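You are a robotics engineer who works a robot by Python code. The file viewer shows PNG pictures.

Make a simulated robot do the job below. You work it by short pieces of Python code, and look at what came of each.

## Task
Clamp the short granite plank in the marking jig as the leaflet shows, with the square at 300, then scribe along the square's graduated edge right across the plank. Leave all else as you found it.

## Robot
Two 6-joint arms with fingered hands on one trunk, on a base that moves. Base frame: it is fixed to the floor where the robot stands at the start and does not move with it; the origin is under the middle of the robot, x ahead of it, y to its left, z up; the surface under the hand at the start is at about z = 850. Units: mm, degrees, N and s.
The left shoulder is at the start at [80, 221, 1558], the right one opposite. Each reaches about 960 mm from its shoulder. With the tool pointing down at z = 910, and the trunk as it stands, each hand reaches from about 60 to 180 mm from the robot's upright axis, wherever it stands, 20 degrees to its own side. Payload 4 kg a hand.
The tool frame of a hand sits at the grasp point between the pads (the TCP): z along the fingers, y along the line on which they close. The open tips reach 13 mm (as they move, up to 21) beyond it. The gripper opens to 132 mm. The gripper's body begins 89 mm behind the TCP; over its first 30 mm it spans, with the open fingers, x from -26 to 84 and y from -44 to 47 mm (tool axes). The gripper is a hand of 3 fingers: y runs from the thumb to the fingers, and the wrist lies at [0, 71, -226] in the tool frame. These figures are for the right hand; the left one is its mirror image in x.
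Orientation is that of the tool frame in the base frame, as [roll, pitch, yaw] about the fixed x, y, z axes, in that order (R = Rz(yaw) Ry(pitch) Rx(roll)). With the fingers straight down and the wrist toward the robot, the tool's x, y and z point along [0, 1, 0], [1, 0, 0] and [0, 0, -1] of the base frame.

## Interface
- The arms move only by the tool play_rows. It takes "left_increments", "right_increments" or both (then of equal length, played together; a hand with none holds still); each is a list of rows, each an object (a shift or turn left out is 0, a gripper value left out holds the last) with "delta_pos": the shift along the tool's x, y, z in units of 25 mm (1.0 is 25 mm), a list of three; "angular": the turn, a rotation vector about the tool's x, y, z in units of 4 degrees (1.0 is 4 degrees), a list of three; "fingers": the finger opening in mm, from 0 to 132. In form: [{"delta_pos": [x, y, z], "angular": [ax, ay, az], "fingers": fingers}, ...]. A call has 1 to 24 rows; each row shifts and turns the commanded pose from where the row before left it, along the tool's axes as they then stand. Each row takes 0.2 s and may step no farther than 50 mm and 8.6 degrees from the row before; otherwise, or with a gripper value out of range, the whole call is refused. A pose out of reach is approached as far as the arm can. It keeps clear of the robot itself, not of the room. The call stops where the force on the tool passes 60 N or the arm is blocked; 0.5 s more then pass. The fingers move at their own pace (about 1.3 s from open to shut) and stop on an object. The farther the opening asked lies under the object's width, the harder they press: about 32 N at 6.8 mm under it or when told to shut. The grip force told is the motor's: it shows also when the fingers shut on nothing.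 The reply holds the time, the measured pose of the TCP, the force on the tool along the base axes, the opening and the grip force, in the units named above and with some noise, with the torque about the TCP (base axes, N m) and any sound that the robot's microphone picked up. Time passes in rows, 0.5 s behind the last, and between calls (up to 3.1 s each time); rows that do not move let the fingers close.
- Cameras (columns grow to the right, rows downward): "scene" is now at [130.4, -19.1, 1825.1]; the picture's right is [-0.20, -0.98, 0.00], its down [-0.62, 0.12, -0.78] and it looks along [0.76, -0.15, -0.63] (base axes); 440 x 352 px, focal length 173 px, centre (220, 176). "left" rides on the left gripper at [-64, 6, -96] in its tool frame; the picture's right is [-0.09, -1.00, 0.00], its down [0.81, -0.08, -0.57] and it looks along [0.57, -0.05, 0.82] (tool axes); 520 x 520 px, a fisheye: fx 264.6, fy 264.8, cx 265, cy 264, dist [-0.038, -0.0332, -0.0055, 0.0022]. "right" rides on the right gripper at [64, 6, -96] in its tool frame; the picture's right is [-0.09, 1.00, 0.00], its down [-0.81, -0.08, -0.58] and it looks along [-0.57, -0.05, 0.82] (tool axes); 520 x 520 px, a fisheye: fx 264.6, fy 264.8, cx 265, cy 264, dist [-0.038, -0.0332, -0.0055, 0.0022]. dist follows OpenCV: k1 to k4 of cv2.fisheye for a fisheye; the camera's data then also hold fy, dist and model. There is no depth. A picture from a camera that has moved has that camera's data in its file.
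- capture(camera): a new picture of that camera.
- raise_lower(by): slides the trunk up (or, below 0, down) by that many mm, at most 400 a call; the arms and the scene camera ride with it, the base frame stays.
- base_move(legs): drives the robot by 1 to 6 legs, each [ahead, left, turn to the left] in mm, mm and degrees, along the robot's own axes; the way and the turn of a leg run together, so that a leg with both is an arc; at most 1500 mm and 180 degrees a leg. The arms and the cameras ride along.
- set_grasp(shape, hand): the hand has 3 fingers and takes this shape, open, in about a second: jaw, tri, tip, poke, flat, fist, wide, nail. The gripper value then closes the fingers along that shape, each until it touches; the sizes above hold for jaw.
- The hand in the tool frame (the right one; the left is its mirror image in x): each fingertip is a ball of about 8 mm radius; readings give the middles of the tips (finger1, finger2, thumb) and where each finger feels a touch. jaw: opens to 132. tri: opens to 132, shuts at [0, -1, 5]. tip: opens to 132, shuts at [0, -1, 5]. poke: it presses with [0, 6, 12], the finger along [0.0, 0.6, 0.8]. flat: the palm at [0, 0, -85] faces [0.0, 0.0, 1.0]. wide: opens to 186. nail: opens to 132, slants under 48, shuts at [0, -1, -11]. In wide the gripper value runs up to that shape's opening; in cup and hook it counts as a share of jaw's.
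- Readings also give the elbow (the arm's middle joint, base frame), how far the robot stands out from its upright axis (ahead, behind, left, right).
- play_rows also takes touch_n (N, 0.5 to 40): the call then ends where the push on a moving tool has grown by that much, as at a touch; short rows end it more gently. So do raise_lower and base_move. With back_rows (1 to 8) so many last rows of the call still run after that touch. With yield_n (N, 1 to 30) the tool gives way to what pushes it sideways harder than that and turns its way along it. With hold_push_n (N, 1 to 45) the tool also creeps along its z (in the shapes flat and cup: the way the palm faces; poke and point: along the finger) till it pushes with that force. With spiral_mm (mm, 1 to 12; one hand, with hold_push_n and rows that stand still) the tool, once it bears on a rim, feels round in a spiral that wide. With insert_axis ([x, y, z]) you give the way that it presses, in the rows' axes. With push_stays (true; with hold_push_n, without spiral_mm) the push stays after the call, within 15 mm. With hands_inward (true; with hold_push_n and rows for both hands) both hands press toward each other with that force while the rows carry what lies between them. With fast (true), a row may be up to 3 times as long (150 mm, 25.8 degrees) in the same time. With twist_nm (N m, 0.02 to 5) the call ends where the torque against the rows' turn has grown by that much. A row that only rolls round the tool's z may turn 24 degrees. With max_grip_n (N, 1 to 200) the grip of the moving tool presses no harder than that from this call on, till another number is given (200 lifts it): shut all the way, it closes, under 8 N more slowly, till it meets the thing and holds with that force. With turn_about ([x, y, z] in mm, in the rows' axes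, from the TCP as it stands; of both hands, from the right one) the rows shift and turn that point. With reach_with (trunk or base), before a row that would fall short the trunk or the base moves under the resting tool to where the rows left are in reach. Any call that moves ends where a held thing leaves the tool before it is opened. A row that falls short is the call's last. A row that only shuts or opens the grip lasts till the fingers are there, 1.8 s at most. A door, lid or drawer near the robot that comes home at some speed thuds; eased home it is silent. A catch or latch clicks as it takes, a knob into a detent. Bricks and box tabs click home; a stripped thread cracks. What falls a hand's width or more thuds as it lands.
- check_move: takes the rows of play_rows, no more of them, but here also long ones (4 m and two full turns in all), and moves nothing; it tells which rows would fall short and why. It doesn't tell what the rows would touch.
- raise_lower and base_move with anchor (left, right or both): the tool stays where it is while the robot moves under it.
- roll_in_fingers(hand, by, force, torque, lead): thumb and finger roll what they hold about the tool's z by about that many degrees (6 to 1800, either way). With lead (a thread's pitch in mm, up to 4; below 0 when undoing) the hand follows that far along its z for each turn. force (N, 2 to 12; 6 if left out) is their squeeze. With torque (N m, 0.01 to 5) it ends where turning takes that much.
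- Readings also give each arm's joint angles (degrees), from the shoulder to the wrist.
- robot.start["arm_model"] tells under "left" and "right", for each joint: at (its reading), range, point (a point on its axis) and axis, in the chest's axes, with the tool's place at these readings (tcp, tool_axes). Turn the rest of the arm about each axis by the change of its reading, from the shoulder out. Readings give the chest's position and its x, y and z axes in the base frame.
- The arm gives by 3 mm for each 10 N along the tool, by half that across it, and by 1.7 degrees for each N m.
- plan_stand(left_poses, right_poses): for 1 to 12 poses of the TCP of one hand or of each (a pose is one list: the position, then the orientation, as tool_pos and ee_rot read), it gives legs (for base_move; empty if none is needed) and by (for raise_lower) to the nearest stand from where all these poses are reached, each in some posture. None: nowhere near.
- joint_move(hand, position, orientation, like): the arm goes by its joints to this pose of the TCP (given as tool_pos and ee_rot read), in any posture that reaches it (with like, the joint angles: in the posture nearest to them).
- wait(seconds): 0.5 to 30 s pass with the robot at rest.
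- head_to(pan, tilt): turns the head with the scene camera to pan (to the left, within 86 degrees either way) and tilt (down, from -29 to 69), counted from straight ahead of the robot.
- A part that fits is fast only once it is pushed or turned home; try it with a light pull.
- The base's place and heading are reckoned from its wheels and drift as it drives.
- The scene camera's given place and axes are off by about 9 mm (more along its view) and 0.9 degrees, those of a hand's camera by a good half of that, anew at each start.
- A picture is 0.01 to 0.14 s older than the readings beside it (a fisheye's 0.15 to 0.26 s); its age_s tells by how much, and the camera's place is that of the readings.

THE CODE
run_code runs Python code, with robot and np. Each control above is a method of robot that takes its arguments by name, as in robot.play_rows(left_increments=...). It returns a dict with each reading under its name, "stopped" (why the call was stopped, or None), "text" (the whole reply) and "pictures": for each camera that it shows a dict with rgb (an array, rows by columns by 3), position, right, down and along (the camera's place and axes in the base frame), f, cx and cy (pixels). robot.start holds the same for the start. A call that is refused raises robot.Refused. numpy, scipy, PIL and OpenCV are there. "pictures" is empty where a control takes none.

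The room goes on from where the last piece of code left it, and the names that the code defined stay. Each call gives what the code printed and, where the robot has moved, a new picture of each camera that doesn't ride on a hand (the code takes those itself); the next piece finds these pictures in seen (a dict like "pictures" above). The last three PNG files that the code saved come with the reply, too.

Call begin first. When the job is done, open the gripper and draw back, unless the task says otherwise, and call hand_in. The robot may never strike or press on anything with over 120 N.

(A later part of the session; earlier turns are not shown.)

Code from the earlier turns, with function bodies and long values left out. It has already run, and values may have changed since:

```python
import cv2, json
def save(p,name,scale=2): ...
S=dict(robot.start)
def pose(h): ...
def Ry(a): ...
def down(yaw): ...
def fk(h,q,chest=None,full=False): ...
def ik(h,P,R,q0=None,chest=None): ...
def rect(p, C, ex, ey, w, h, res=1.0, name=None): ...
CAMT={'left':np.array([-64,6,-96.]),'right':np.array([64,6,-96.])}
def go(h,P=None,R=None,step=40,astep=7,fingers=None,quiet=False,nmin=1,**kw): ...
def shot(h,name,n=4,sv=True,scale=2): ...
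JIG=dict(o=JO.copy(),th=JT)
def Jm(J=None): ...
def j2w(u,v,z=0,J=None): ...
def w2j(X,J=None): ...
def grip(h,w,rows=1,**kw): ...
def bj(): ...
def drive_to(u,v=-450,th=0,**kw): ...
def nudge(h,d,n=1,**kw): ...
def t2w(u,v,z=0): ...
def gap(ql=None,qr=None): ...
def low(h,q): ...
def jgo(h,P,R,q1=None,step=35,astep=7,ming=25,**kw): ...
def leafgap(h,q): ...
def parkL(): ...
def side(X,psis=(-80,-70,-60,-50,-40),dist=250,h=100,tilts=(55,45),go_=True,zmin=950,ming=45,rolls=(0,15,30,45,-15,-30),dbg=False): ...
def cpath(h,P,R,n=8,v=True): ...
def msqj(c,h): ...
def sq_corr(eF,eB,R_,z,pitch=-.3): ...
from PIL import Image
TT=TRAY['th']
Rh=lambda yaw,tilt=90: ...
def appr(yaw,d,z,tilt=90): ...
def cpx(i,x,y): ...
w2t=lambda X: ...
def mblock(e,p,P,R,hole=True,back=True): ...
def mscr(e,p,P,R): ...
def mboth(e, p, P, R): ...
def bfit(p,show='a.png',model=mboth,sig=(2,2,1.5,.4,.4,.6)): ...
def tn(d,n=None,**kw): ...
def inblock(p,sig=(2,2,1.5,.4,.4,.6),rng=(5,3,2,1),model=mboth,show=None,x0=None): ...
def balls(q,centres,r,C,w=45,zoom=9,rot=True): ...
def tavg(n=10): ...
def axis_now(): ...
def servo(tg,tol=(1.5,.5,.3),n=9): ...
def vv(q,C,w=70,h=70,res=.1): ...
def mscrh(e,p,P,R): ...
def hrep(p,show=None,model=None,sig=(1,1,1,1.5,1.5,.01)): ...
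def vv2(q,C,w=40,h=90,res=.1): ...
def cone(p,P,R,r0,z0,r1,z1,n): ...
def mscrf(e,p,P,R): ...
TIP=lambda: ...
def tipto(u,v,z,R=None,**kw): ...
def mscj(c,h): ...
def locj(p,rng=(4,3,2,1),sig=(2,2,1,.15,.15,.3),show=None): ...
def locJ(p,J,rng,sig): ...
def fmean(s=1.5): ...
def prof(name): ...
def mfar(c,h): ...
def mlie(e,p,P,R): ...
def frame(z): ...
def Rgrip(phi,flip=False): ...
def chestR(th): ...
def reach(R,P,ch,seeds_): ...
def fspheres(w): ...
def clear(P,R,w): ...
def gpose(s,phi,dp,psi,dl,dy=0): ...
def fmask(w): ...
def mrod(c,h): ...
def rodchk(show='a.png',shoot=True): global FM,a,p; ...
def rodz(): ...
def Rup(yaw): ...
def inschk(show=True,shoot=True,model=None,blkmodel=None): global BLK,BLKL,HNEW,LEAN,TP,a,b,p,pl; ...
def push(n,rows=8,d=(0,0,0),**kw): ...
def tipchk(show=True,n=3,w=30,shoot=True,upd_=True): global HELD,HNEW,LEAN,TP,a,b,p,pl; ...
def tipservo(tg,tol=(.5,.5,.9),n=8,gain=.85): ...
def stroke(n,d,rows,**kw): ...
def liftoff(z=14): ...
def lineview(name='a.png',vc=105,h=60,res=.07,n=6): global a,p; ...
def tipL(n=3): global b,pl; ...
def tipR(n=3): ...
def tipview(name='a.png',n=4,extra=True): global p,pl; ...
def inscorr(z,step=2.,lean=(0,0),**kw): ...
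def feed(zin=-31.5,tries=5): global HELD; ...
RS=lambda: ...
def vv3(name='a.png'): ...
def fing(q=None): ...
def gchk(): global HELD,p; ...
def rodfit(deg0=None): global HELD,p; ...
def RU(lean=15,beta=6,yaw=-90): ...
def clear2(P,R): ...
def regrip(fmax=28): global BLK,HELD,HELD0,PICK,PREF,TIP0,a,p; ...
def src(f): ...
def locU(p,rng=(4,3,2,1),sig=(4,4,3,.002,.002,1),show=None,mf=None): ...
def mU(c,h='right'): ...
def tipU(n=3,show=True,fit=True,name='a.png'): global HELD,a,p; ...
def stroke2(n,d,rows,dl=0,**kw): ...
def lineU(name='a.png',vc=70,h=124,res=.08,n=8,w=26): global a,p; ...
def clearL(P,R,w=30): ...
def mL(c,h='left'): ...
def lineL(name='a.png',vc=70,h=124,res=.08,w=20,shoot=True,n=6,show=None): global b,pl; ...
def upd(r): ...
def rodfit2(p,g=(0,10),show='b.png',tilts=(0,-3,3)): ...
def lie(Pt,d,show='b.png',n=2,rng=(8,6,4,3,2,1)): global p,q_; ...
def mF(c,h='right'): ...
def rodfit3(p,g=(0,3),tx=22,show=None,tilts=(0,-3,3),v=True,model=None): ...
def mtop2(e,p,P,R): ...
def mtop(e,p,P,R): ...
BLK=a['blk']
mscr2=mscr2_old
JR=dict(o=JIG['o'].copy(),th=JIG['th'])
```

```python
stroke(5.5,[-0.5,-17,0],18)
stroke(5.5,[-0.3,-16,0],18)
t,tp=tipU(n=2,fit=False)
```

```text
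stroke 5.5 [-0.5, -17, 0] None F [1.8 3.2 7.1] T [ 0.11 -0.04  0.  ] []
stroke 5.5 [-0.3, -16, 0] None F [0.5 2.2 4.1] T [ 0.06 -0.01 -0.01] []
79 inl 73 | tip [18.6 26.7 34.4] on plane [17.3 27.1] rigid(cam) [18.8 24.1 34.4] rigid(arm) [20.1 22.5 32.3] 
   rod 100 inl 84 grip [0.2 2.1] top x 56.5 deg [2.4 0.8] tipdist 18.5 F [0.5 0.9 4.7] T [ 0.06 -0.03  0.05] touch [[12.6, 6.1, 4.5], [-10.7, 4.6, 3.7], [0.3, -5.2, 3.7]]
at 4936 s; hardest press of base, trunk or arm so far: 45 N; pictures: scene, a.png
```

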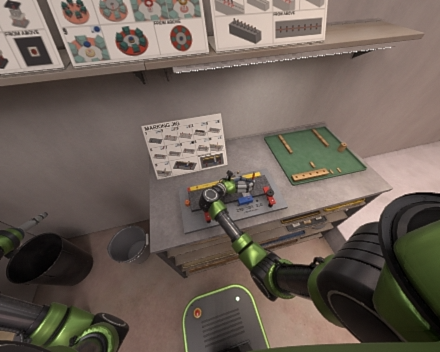

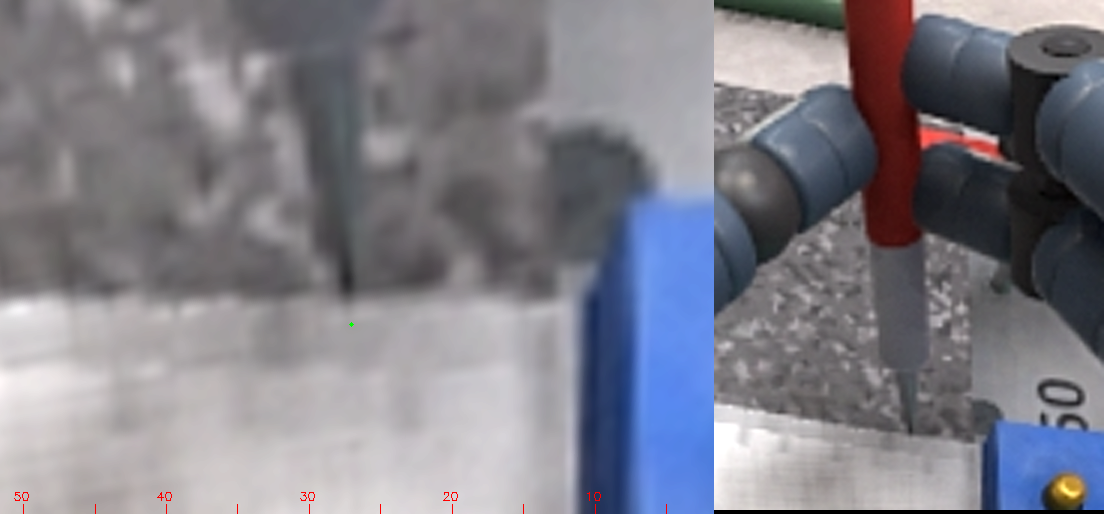

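```python
stroke(5.5,[0,-10,0],16)
t,tp=tipU(n=2,fit=False,name='b.png')
nudge('right',Jm()@np.array([0,-max(0.5,min(3.5,tp[1]-13.8)),0]),8,quiet=True);print(Jm().T@np.array(S['right_force']))
nudge('right',Jm()@np.array([0.3,0.3,8]),6,quiet=True);nudge('right',Jm()@np.array([4,6,40]),6,quiet=True)
t,tp=tipU(n=2,fit=True,show=False)
```

```text
stroke 5.5 [0, -10, 0] None F [1.3 1.9 4.3] T [ 0.02 -0.02  0.  ] []
79 inl 73 | tip [19.  16.4 34.3] on plane [17.7 16.8] rigid(cam) [19.2 14.3 34.2] rigid(arm) [19.8 13.2 32.5] 
   rod 102 inl 91 grip [0.2 2.1] top x 56.6 deg [2.  0.8] tipdist 18.5 F [1.6 1.9 5.1] T [ 0.01 -0.04  0.02] touch [[11.7, 5.5, 4.1], [-11.2, 5.8, 4.2], [-0.2, -4.6, 4.2]]
[ 0.23 -0.17 -0.2 ]
47 inl 43 | tip [25.  17.3 80.6] on plane [52.7  8.1] rigid(cam) [23.4 17.1 80.7] rigid(arm) [25.1 14.6 80.1] 
   rod 90 inl 73 grip [-0.2  2.4] top x 56.1 deg [ 0.4 -0.4] tipdist 18.5 F [-0.2  0.1 -1.5] T [0.01 0.   0.03] touch [[11.5, 4.7, 4.3], [-11.1, 5.1, 3.8], [-0.1, -4.7, 4.1]]
at 4947 s; hardest press of base, trunk or arm so far: 45 N; pictures: scene, b.png
```

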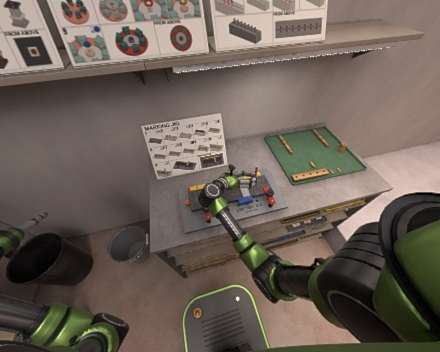

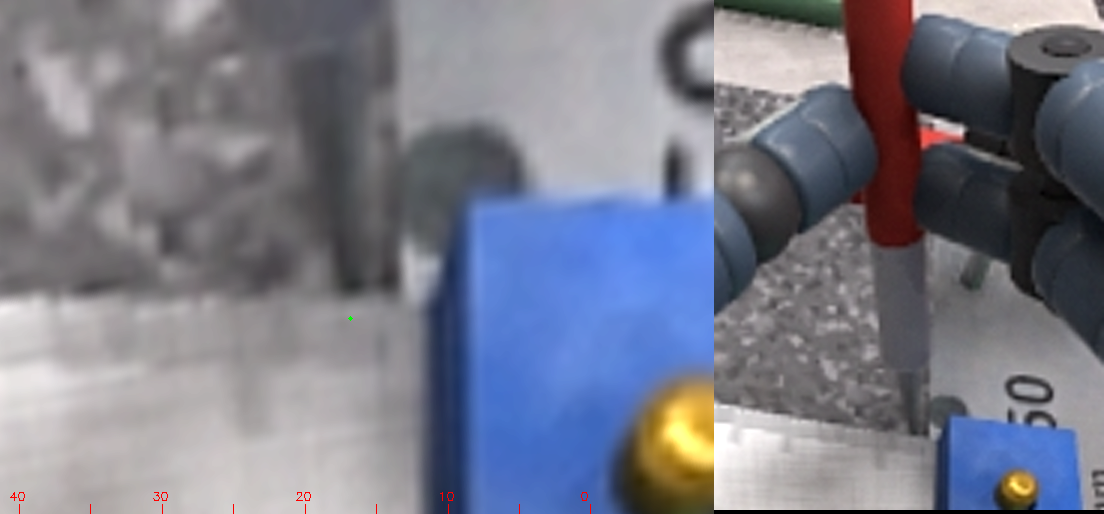

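```python
Rr=RU();go('right',j2w(22,90,140)-Rr@TIP(),Rr,step=12,astep=3,quiet=True)
qc=np.array([15,-9,0,125,68,-61,37.]);Pc,Rc=fk('right',qc)
jgo('right',Pc,Rc,qc,step=25,astep=5,quiet=True)
rodfit(0)
drive_to(382,-560);drive_to(382,-442);print(bj(),gap());rodfit(0)
R=Rup(TT);P=BLK[0]+[0,0,35]-R@TIP();assert cpath('right',P,R,n=3,v=False)
go('right',P,R,step=10,astep=2,quiet=True,touch_n=3)
LS=side(t2w(718,210,55),psis=(-95,-85,-75,-65),h=135,dist=235,zmin=968,ming=42,go_=True)
p=shot('right','t',n=3,sv=False);pl=shot('left','tl',n=3,sv=False)
a=inblock(p,model=mblock,sig=(8,8,1.5,.002,.002,.6),rng=(16,12,8,6,4,3,2,1),show='a.png');print(a['nfeat'])
b=inblock(pl,model=mblock,sig=(3,3,3,.1,.1,.5),rng=(8,6,4,3,2,1),show='b.png',x0=a['blk']);print(b['nfeat']);save(p,'t.png')
```

```text
inl 94 grip [-0.   2.4] top x 56.2 deg [0.4 1. ] tip [-34.6  93.4 160.3] touch [[12.1, 4.8, 4.4], [-10.4, 4.9, 4.1], [0.2, -5.9, 3.4]] F [ 0.1 -0.4 -0.9] T [-0.01  0.01  0.01]
base [-117.9 -133.7  -10. ] stop None
base [  12.1 -164.3   -9. ] stop None
(array([ 378.46, -445.77]), np.float64(-0.03965366969941897)) 311.6742493874685
  inl 96 grip [-0.   2.7] top x 56.0 deg [0.4 0.4] tip [609.6 146.9 160.2] touch [[11.9, 4.8, 3.4], [-11.0, 5.9, 4.8], [-0.6, -5.1, 4.2]] F [-0.2  0.5  0. ] T [ 0.01 -0.04 -0.01]
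  side -95 55 45 [-23.  22.   0.  86.  61. -42. 159.] gap 71 low 982 leaf 433
fit n 71 inl 69 x [-1.94  0.49 -1.5  -0.   -0.   -0.75]
fit n 71 inl 64 x [-5.21  0.52  3.67 -0.06 -0.02  0.39]
at 4982 s; hardest press of base, trunk or arm so far: 45 N; pictures: scene, a.png, b.png, t.png
```

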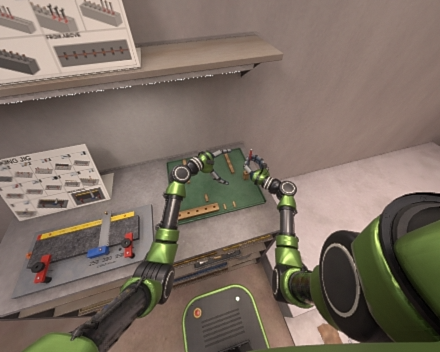

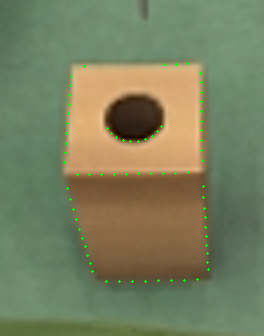

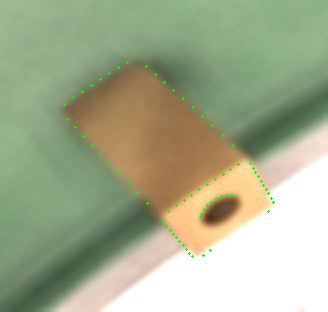

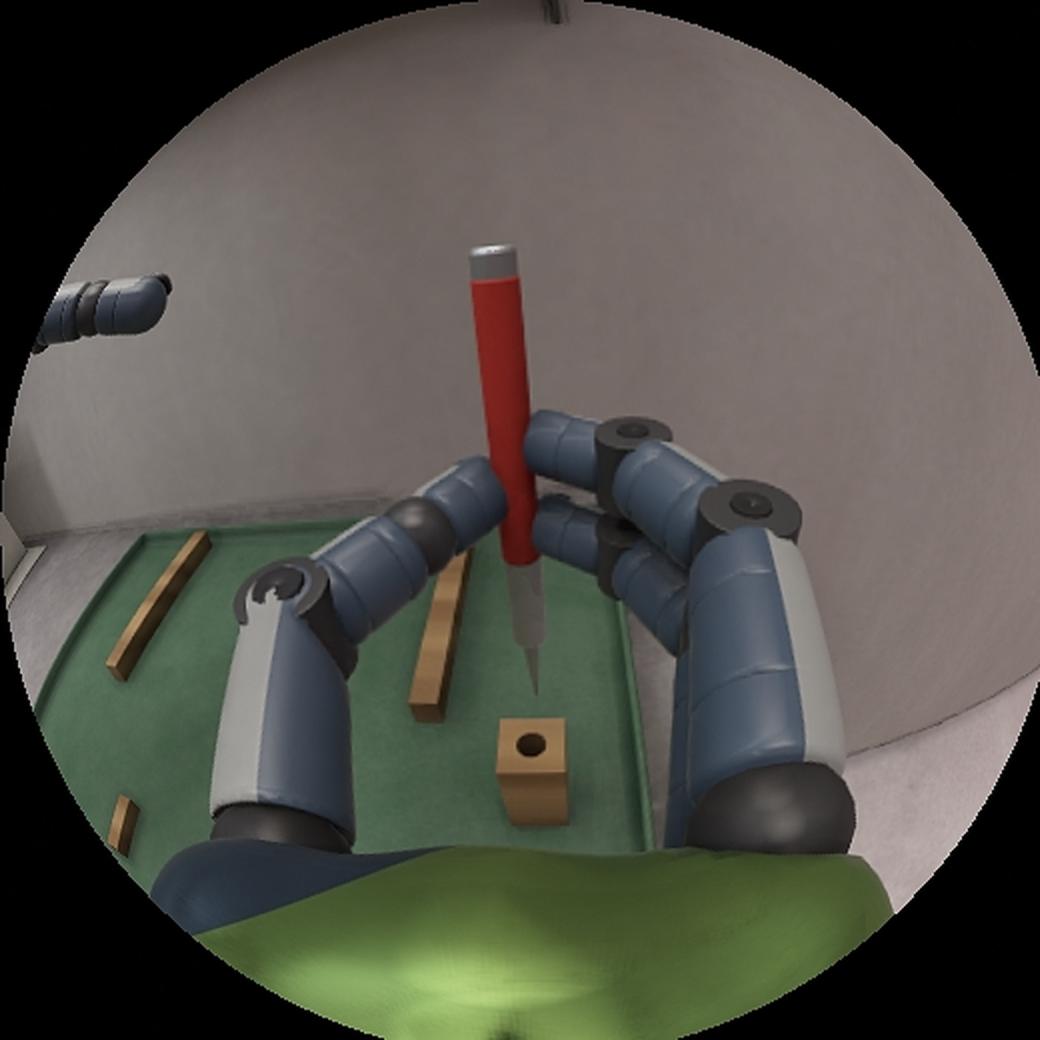

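```python
BLK=a['blk'];BLKL=b['blk']
inschk(shoot=False,show=False);HELD=HNEW
inscorr(7);inschk(show=False);HELD=HNEW
assert np.abs(TP[:2]).max()<3.5
inscorr(-22,step=2.5);inschk(model=mscr2,show=False);HELD=HNEW
ok=feed();print(ok);inschk(model=mscr2);HELD=HNEW
```

```text
71 inl 69 x / 71 inl 63 x / 172 inl 157 | tip [ 4.5 -1.2 34.8] lean [0.5 1.1] | grip y,z [-0.1  3.8] top x 55.7 deg [1.1 1.4] F [ 0.7  0.4 -0. ]
71 inl 70 x / 71 inl 63 x / 171 inl 158 | tip [-2.5 -0.5  6.7] lean [-0.2 -0.3] | grip y,z [-0.1  3.8] top x 55.6 deg [0.6 1.1] F [-0.  -0.3 -0.1]
71 inl 67 x / 71 inl 59 x / 147 inl 137 | tip [ -0.7   1.  -23.6] lean [-0.2 -0.2] | grip y,z [-0.   3.2] top x 55.7 deg [0.5 1.1] F [ 0.4 -0.7 -0.6]
71 inl 67 x / 71 inl 65 x / 147 inl 138 | tip [  0.3  -0.4 -23.8] lean [ 0.  -0.1] | grip y,z [-0.1  3. ] top x 55.7 deg [0.8 1.2] F [-0.2  0.9  0.5]
   > stopped in row 7 (right hand): the force on the tool changed by as much as was asked; the commanded pose now lies on the row's line, as far along as the tool got
71 inl 66 x / 71 inl 58 x / 149 inl 139 | tip [  0.    1.4 -28.5] lean [-0.4 -0. ] | grip y,z [-0.  3.] top x 55.9 deg [0.4 1.4] F [ 0.8 -0.6  0.7]
71 inl 67 x / 71 inl 59 x / 147 inl 137 | tip [ -0.5  -0.3 -25.9] lean [0.1 0.1] | grip y,z [-0.1  3.1] top x 55.7 deg [0.8 1.3] F [ 0.3 -0.   0.1]
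71 inl 69 x / 71 inl 58 x / 138 inl 124 | tip [  0.3  -0.6 -34.9] lean [ 0.1 -0.3] | grip y,z [-0.   3.2] top x 55.7 deg [0.7 0.9] F [ 0.2 -0.2 -0.2]
True
71 inl 69 x / 71 inl 59 x / 138 inl 126 | tip [  0.3  -0.4 -35. ] lean [ 0.  -0.4] | grip y,z [-0.   3.1] top x 55.7 deg [0.7 0.8] F [-0.  -0.3 -0.7]
at 5015 s; hardest press of base, trunk or arm so far: 45 N; pictures: scene, a.png
```

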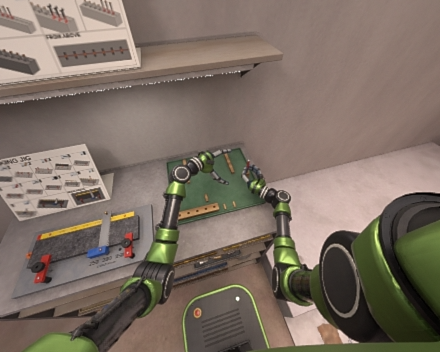

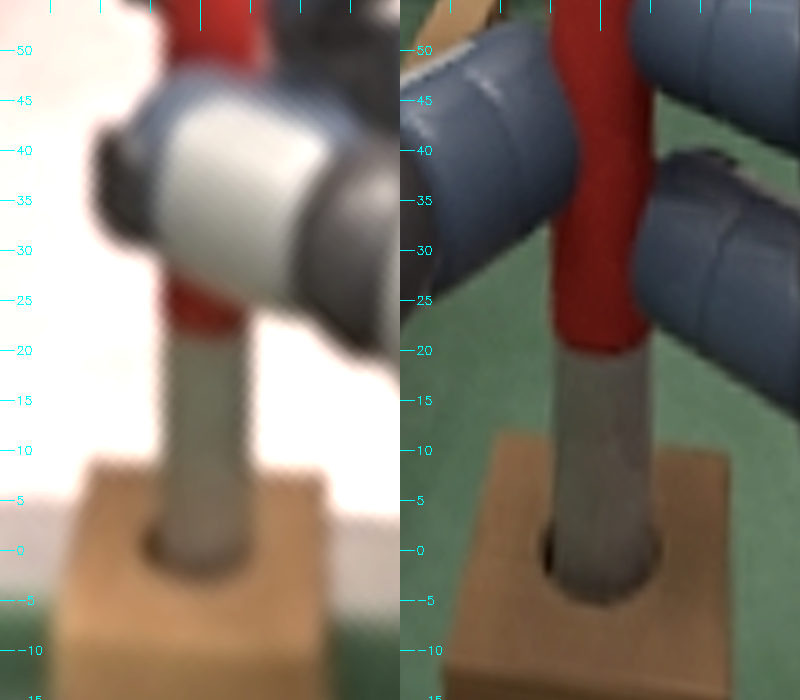

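```python
r=nudge('right',np.array([0,0,-49-TP[2]]),10,quiet=True,touch_n=2);tavg(2)
grip('right',34,2,quiet=True);tn([0,0,-45],8);p=shot('right','t',n=2);pl=shot('left','tl',n=2)
```

```text
touch [[12.1, 5.4, 3.7], [-11.3, 5.4, 4.3], [0.3, -5.1, 3.9]] 2 
tips  [[12.1, 8.6, 4.0], [-12.5, 10.0, 4.6], [0.3, -9.0, 3.8]] 
F [-0.2   1.15 -0.05  0.01  0.    0.02] w 4.1
at 5024 s; hardest press of base, trunk or arm so far: 45 N; pictures: scene, t.png, tl.png
```

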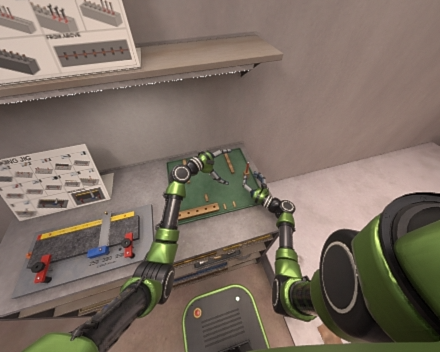

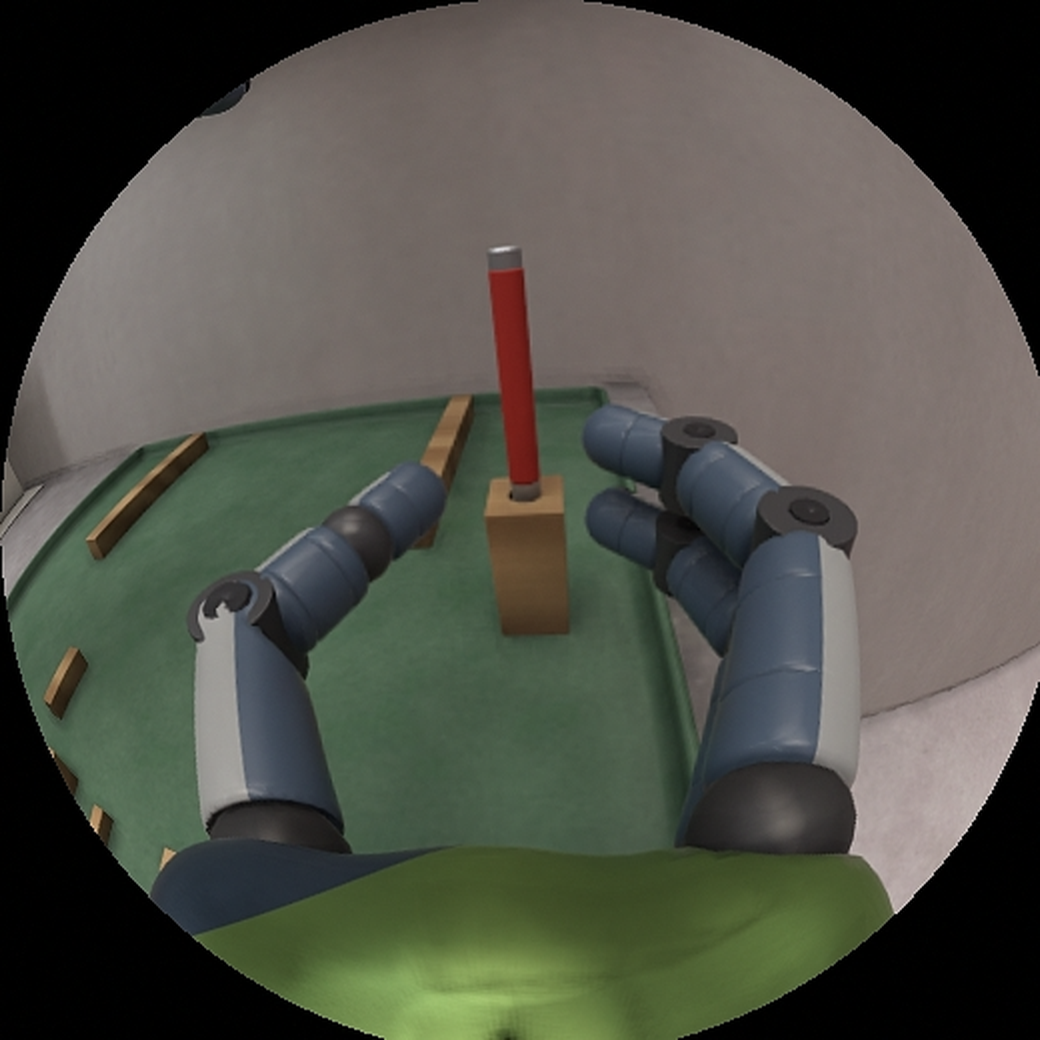

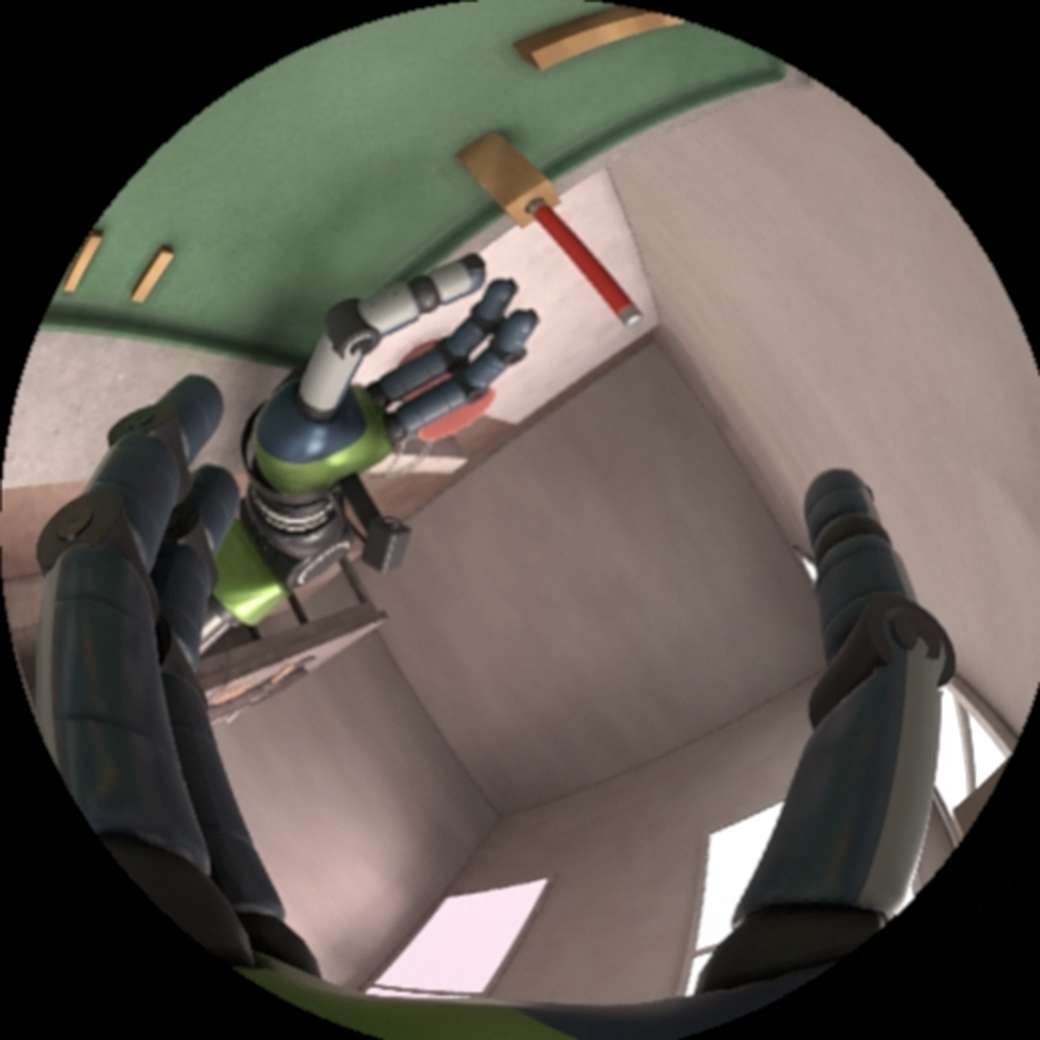

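```python
parkL()
tn([0,0,-15],3);nudge('right',np.array([0,0,150.]),8,quiet=True)
qc=np.array([15,-9,0,125,68,-61,37.]);Pc,Rc=fk('right',qc);assert cpath('right',Pc,Rc,v=False);go('right',Pc,Rc,step=15,astep=3,quiet=True)
drive_to(382,-505);drive_to(125,-500);print(bj())
q0=np.array(S['left_joint angles']);Rl=down(JIG['th']-15)@Ry(30)
Pl=j2w(40,-25,225)-Rl@CAMT['left'];q,e=ik('left',Pl,Rl,[-27,14,0,101,-39,-84,-89]);ts=np.linspace(0,1,16)
pth=(min(low('left',q0+(q-q0)*t) for t in ts)-873,min(leafgap('left',q0+(q-q0)*t) for t in ts),min(gap(ql=q0+(q-q0)*t) for t in ts));print(q.round(),e,pth)
assert e<1 and pth[0]>110 and pth[1]>80 and pth[2]>50
jgo('left',Pl,Rl,q,quiet=True)
pl=shot('left','tl',n=4,sv=True)
b=locU(pl,rng=(22,16,12,8,5,3,2,1),sig=(12,12,2,.5,.5,1.5),mf=mL,show='b.png');print(b['nfeat'],np.round(b['position'],1),w2j(pl['position']))
```

```text
park low 979 leaf 169
base [ -45.2 -163.6   -8.9] stop None
base [-3.9 92.6 -9. ] stop None
(array([ 127.19, -501.59]), np.float64(-0.03965366969941897))
[ -28.   16.    0.  115.  -47. -105.  -90.] 3.2717542034548575e-11 (np.float64(148.028697391479), np.float64(188.1748231747354), np.float64(124.42417519393888))
102 inl 90 [ 60.8  11.  228.8] [ 40.4  -12.29 222.96]
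at 5052 s; hardest press of base, trunk or arm so far: 45 N; pictures: scene, tl.png, b.png
```

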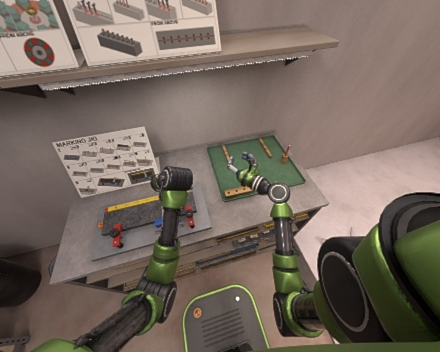

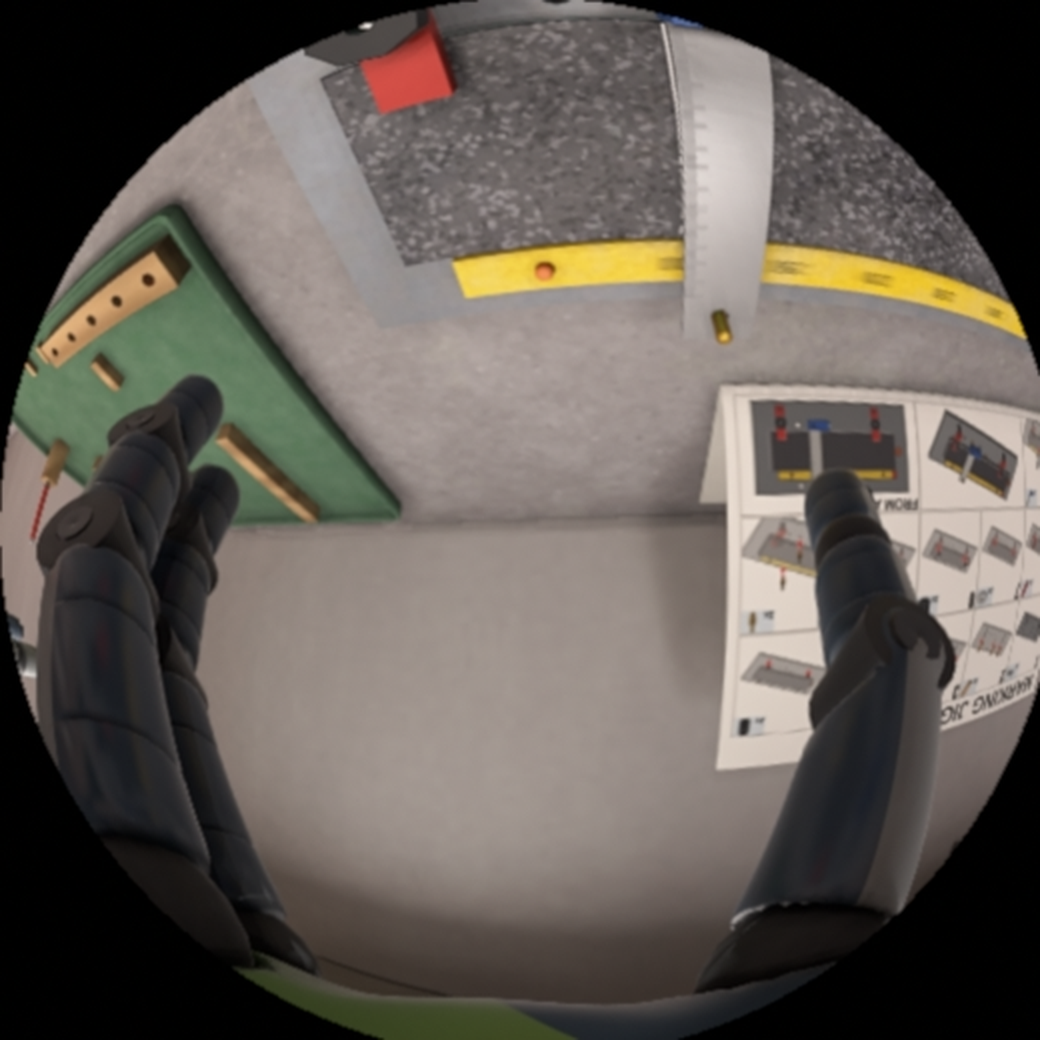

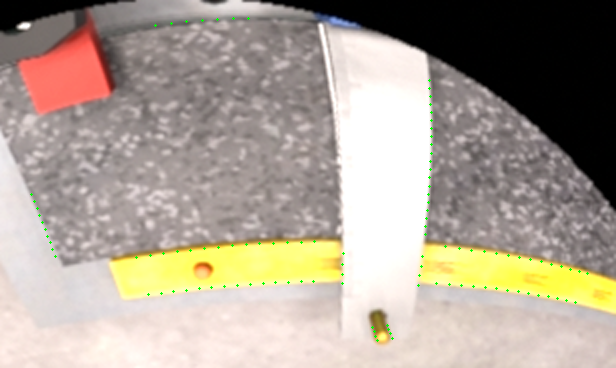

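```python
JIG['o']=JIG['o']+Jm()@(w2j(pl['position'])-np.array(b['position']))*[1,1,0.5]
cur=np.array(b['position']);P0=pose('left')[0];ims=[];LV=[]
for C in ([50,-8,154],[55,48,146]):
    Pl=P0+Jm()@(np.array(C)-cur);c=clearL(Pl,Rl,130);print(c);assert min(c.values())>17 and cpath('left',Pl,Rl,v=False)
    go('left',Pl,Rl,step=10,astep=3,quiet=True,touch_n=6);pl=shot('left','tl',n=8,sv=False);LV.append(pl)
Image.fromarray(cv2.resize(np.rot90(LV[0]['rgb'][10:200,325:395],-1),None,fx=8,fy=8,interpolation=cv2.INTER_CUBIC)).save('a.png')
Image.fromarray(cv2.resize(np.rot90(LV[1]['rgb'][10:160,340:410],-1),None,fx=10,fy=10,interpolation=cv2.INTER_CUBIC)).save('b.png')
save(LV[0],'c.png')
```

```text
{'plank': 43, 'stock': 85, 'pf': 86, 'pb': 66, 'knobL': 192, 'strapL': 195, 'knobR': 40}
{'plank': 37, 'stock': 81, 'pf': 83, 'pb': 25, 'knobL': 218, 'strapL': 215, 'knobR': 57}
at 5067 s; hardest press of base, trunk or arm so far: 45 N; pictures: scene, a.png, b.png, c.png
```

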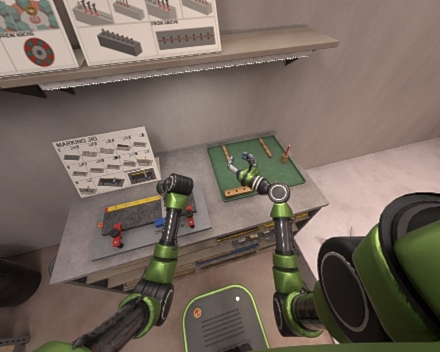

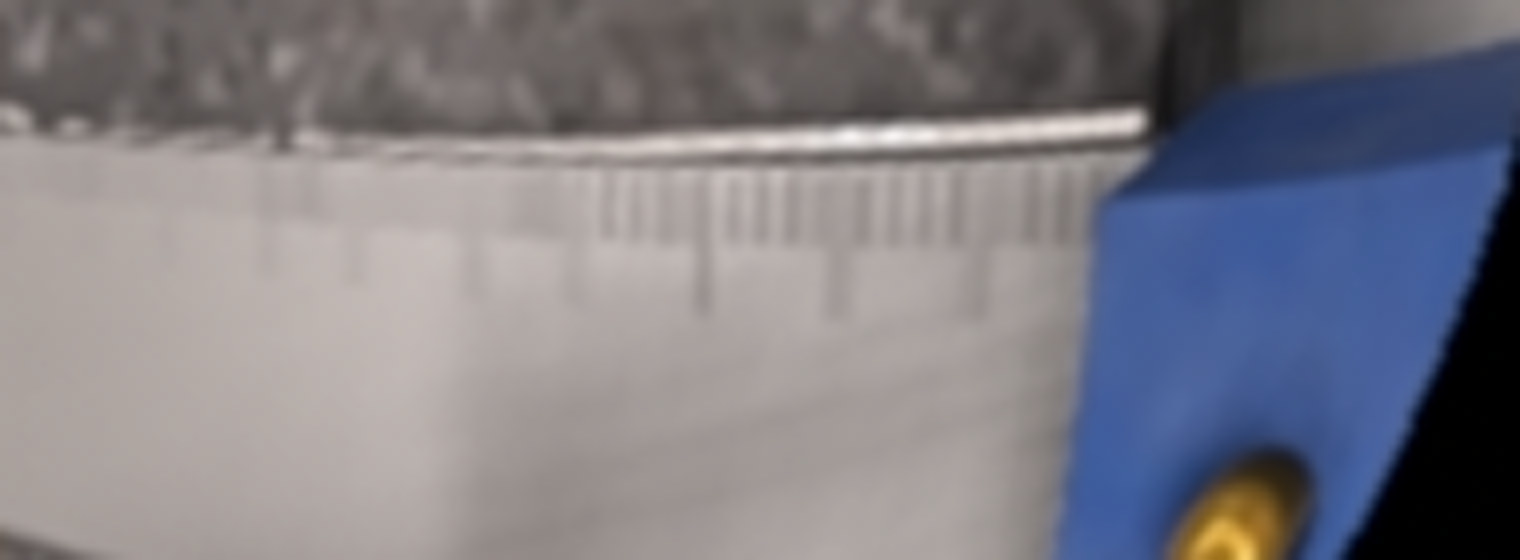

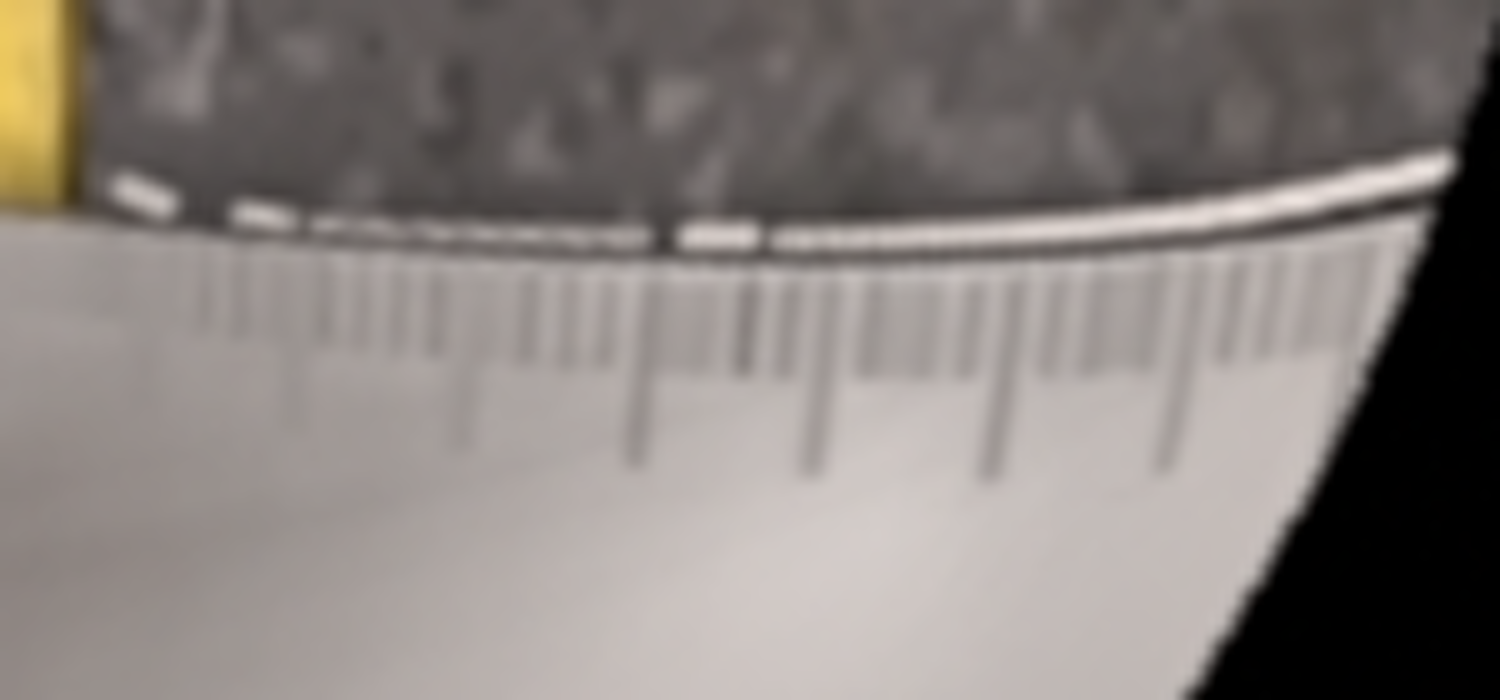

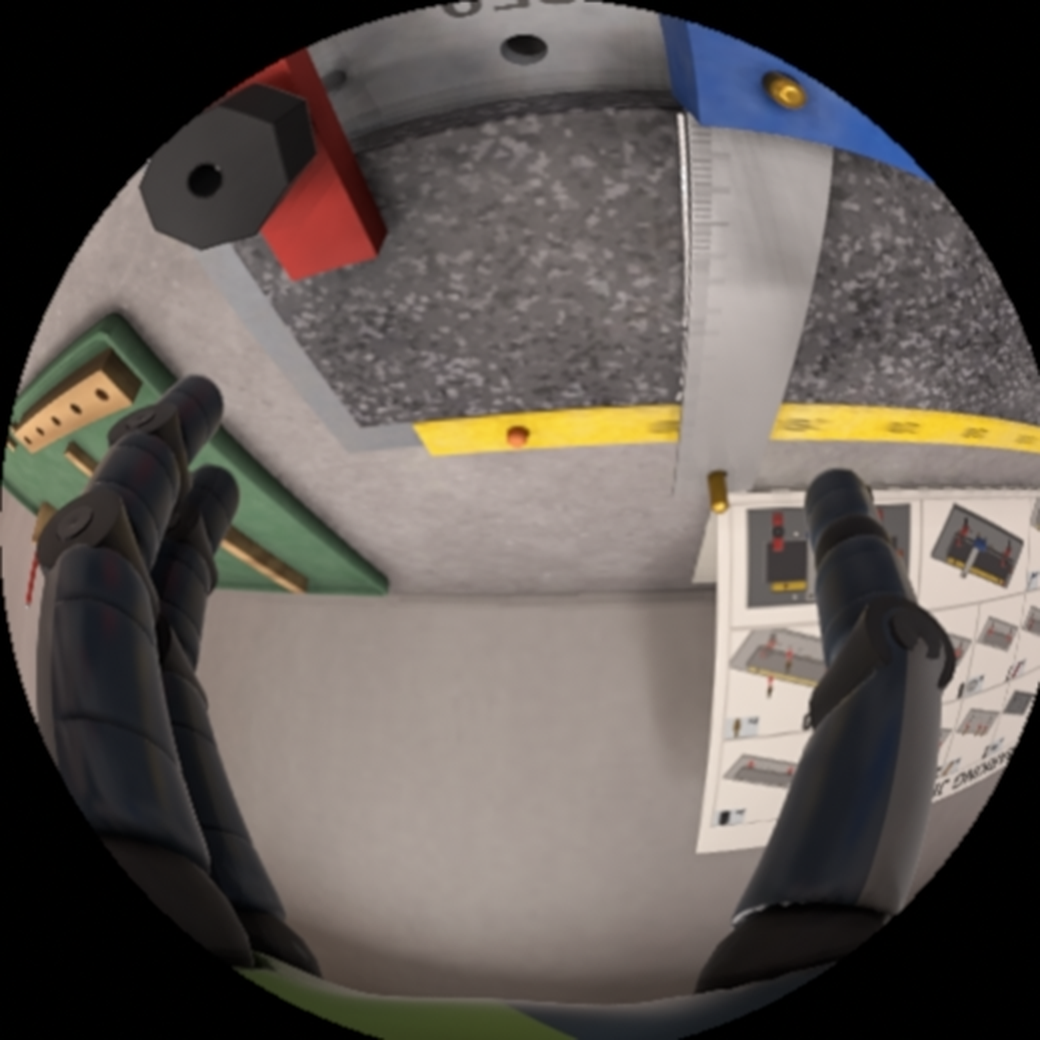

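```python
ims=[]
for pl in LV:
    b=locU(pl,rng=(12,8,5,3,2,1),sig=(6,6,3,1,1,1.5),mf=mL);print(b['nfeat'],np.round(b['position'],1))
    vc,h,w,res=70,124,14,.08
    im=np.ascontiguousarray(np.clip(rect(b,np.array([18,vc,36.6]),np.array([0,-1.,0]),np.array([1.,0,0]),h,w,res)*1.1,0,255).astype(np.uint8))
    for v in range(0,150,5):
        c=int((h/2-(v-vc))/res);cv2.line(im,(c,0),(c,10),(0,255,255),1)
        if v%10==0: cv2.putText(im,str(v),(c-10,24),0,.4,(0,255,255),1)
    for u in range(12,26,2):
        y=int((w/2-(u-18))/res);cv2.line(im,(0,y),(10,y),(0,255,255),1);cv2.putText(im,str(u),(12,y+4),0,.35,(0,255,255),1)
    ims.append(im)
Image.fromarray(np.vstack(ims)).save('a.png')
im=np.ascontiguousarray(np.clip(rect(b,np.array([18,118,35.]),np.array([0,-1.,0]),np.array([1.,0,0]),64,36,.045)*1.1,0,255).astype(np.uint8));Image.fromarray(im).save('b.png')
```

```text
54 inl 43 [ 21.6   8.8 156.5]
39 inl 34 [ 61.2  51.6 142.1]
at 5067 s; hardest press of base, trunk or arm so far: 45 N; pictures: a.png, b.png
```

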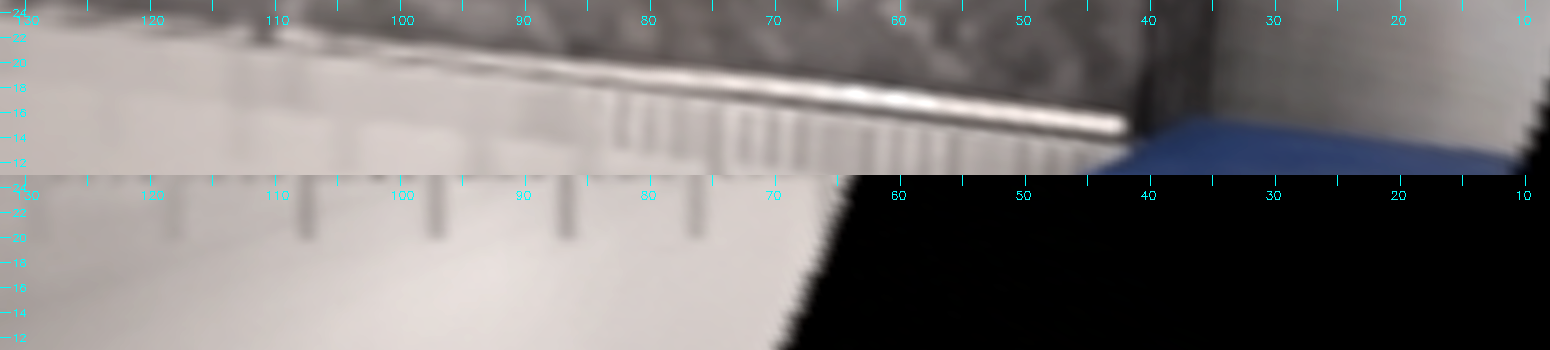

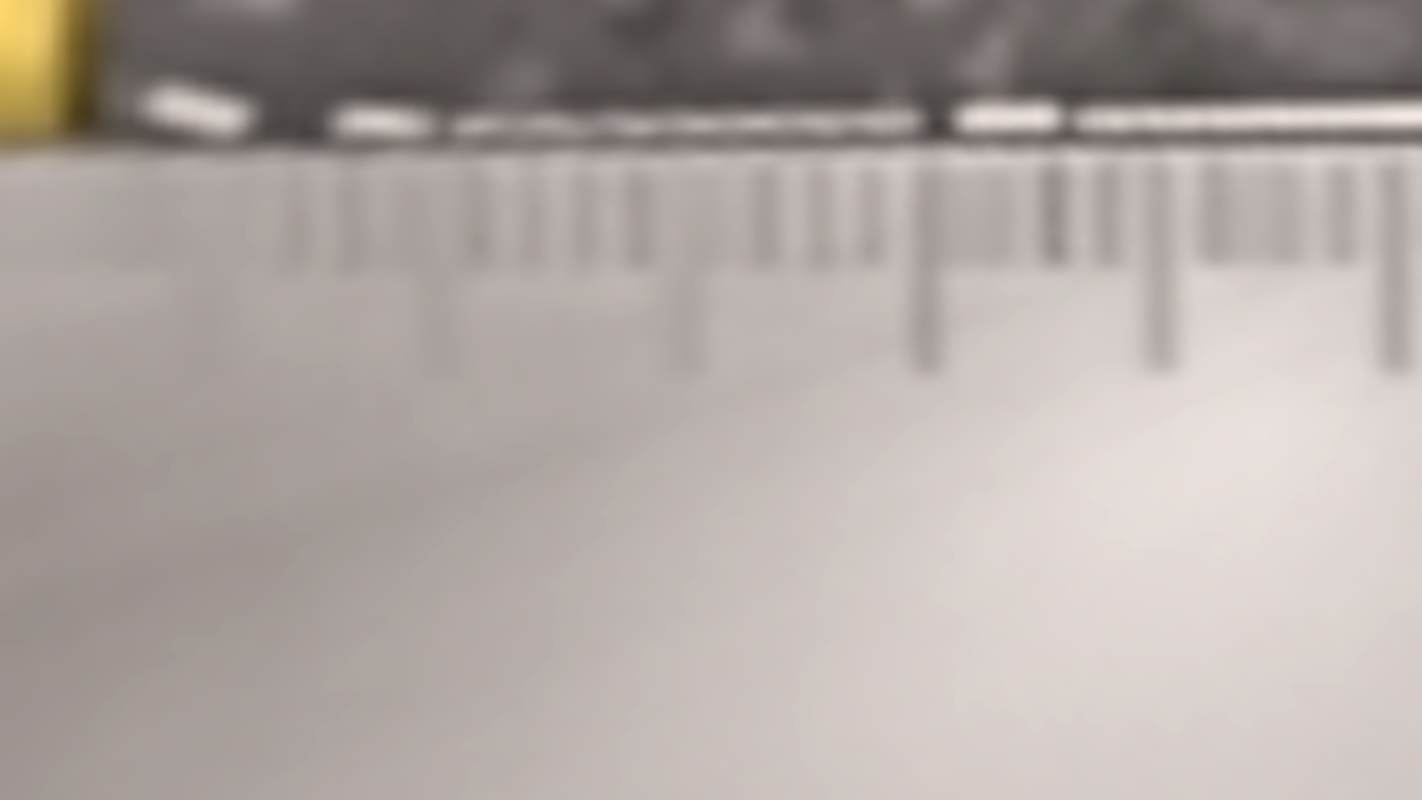

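```python
nudge('left',Jm()@np.array([0,-30,90.]),6,quiet=True)
JIG.update(o=JR['o'].copy(),th=JR['th'])
parkL()
drive_to(382,-505);drive_to(382,-442);print(bj())
grip('right',34,1,quiet=True)
R=Rh(TT,90)
for dz in (110,40):
    P=BLK[0]+[0,0,dz]-R@[0,0,60];assert cpath('right',P,R,n=3,v=False);go('right',P,R,step=12,astep=2,quiet=True,touch_n=3)
p=shot('right','t',n=3,sv=True)
a=inblock(p,model=mblock,sig=(8,8,1.5,.002,.002,.6),rng=(20,16,12,8,6,4,3,2,1),show='a.png');print(a['nfeat'])
```

```text
park low 1029 leaf 192
base [ -43.5 -150.8   -8.6] stop None
base [  13.3 -166.    -8.8] stop None
(array([ 379.95, -444.32]), np.float64(0.16034633030058032))
fit n 71 inl 69 x [-0.07  0.42  0.85  0.    0.    0.66]
at 5092 s; hardest press of base, trunk or arm so far: 45 N; pictures: scene, t.png, a.png
```

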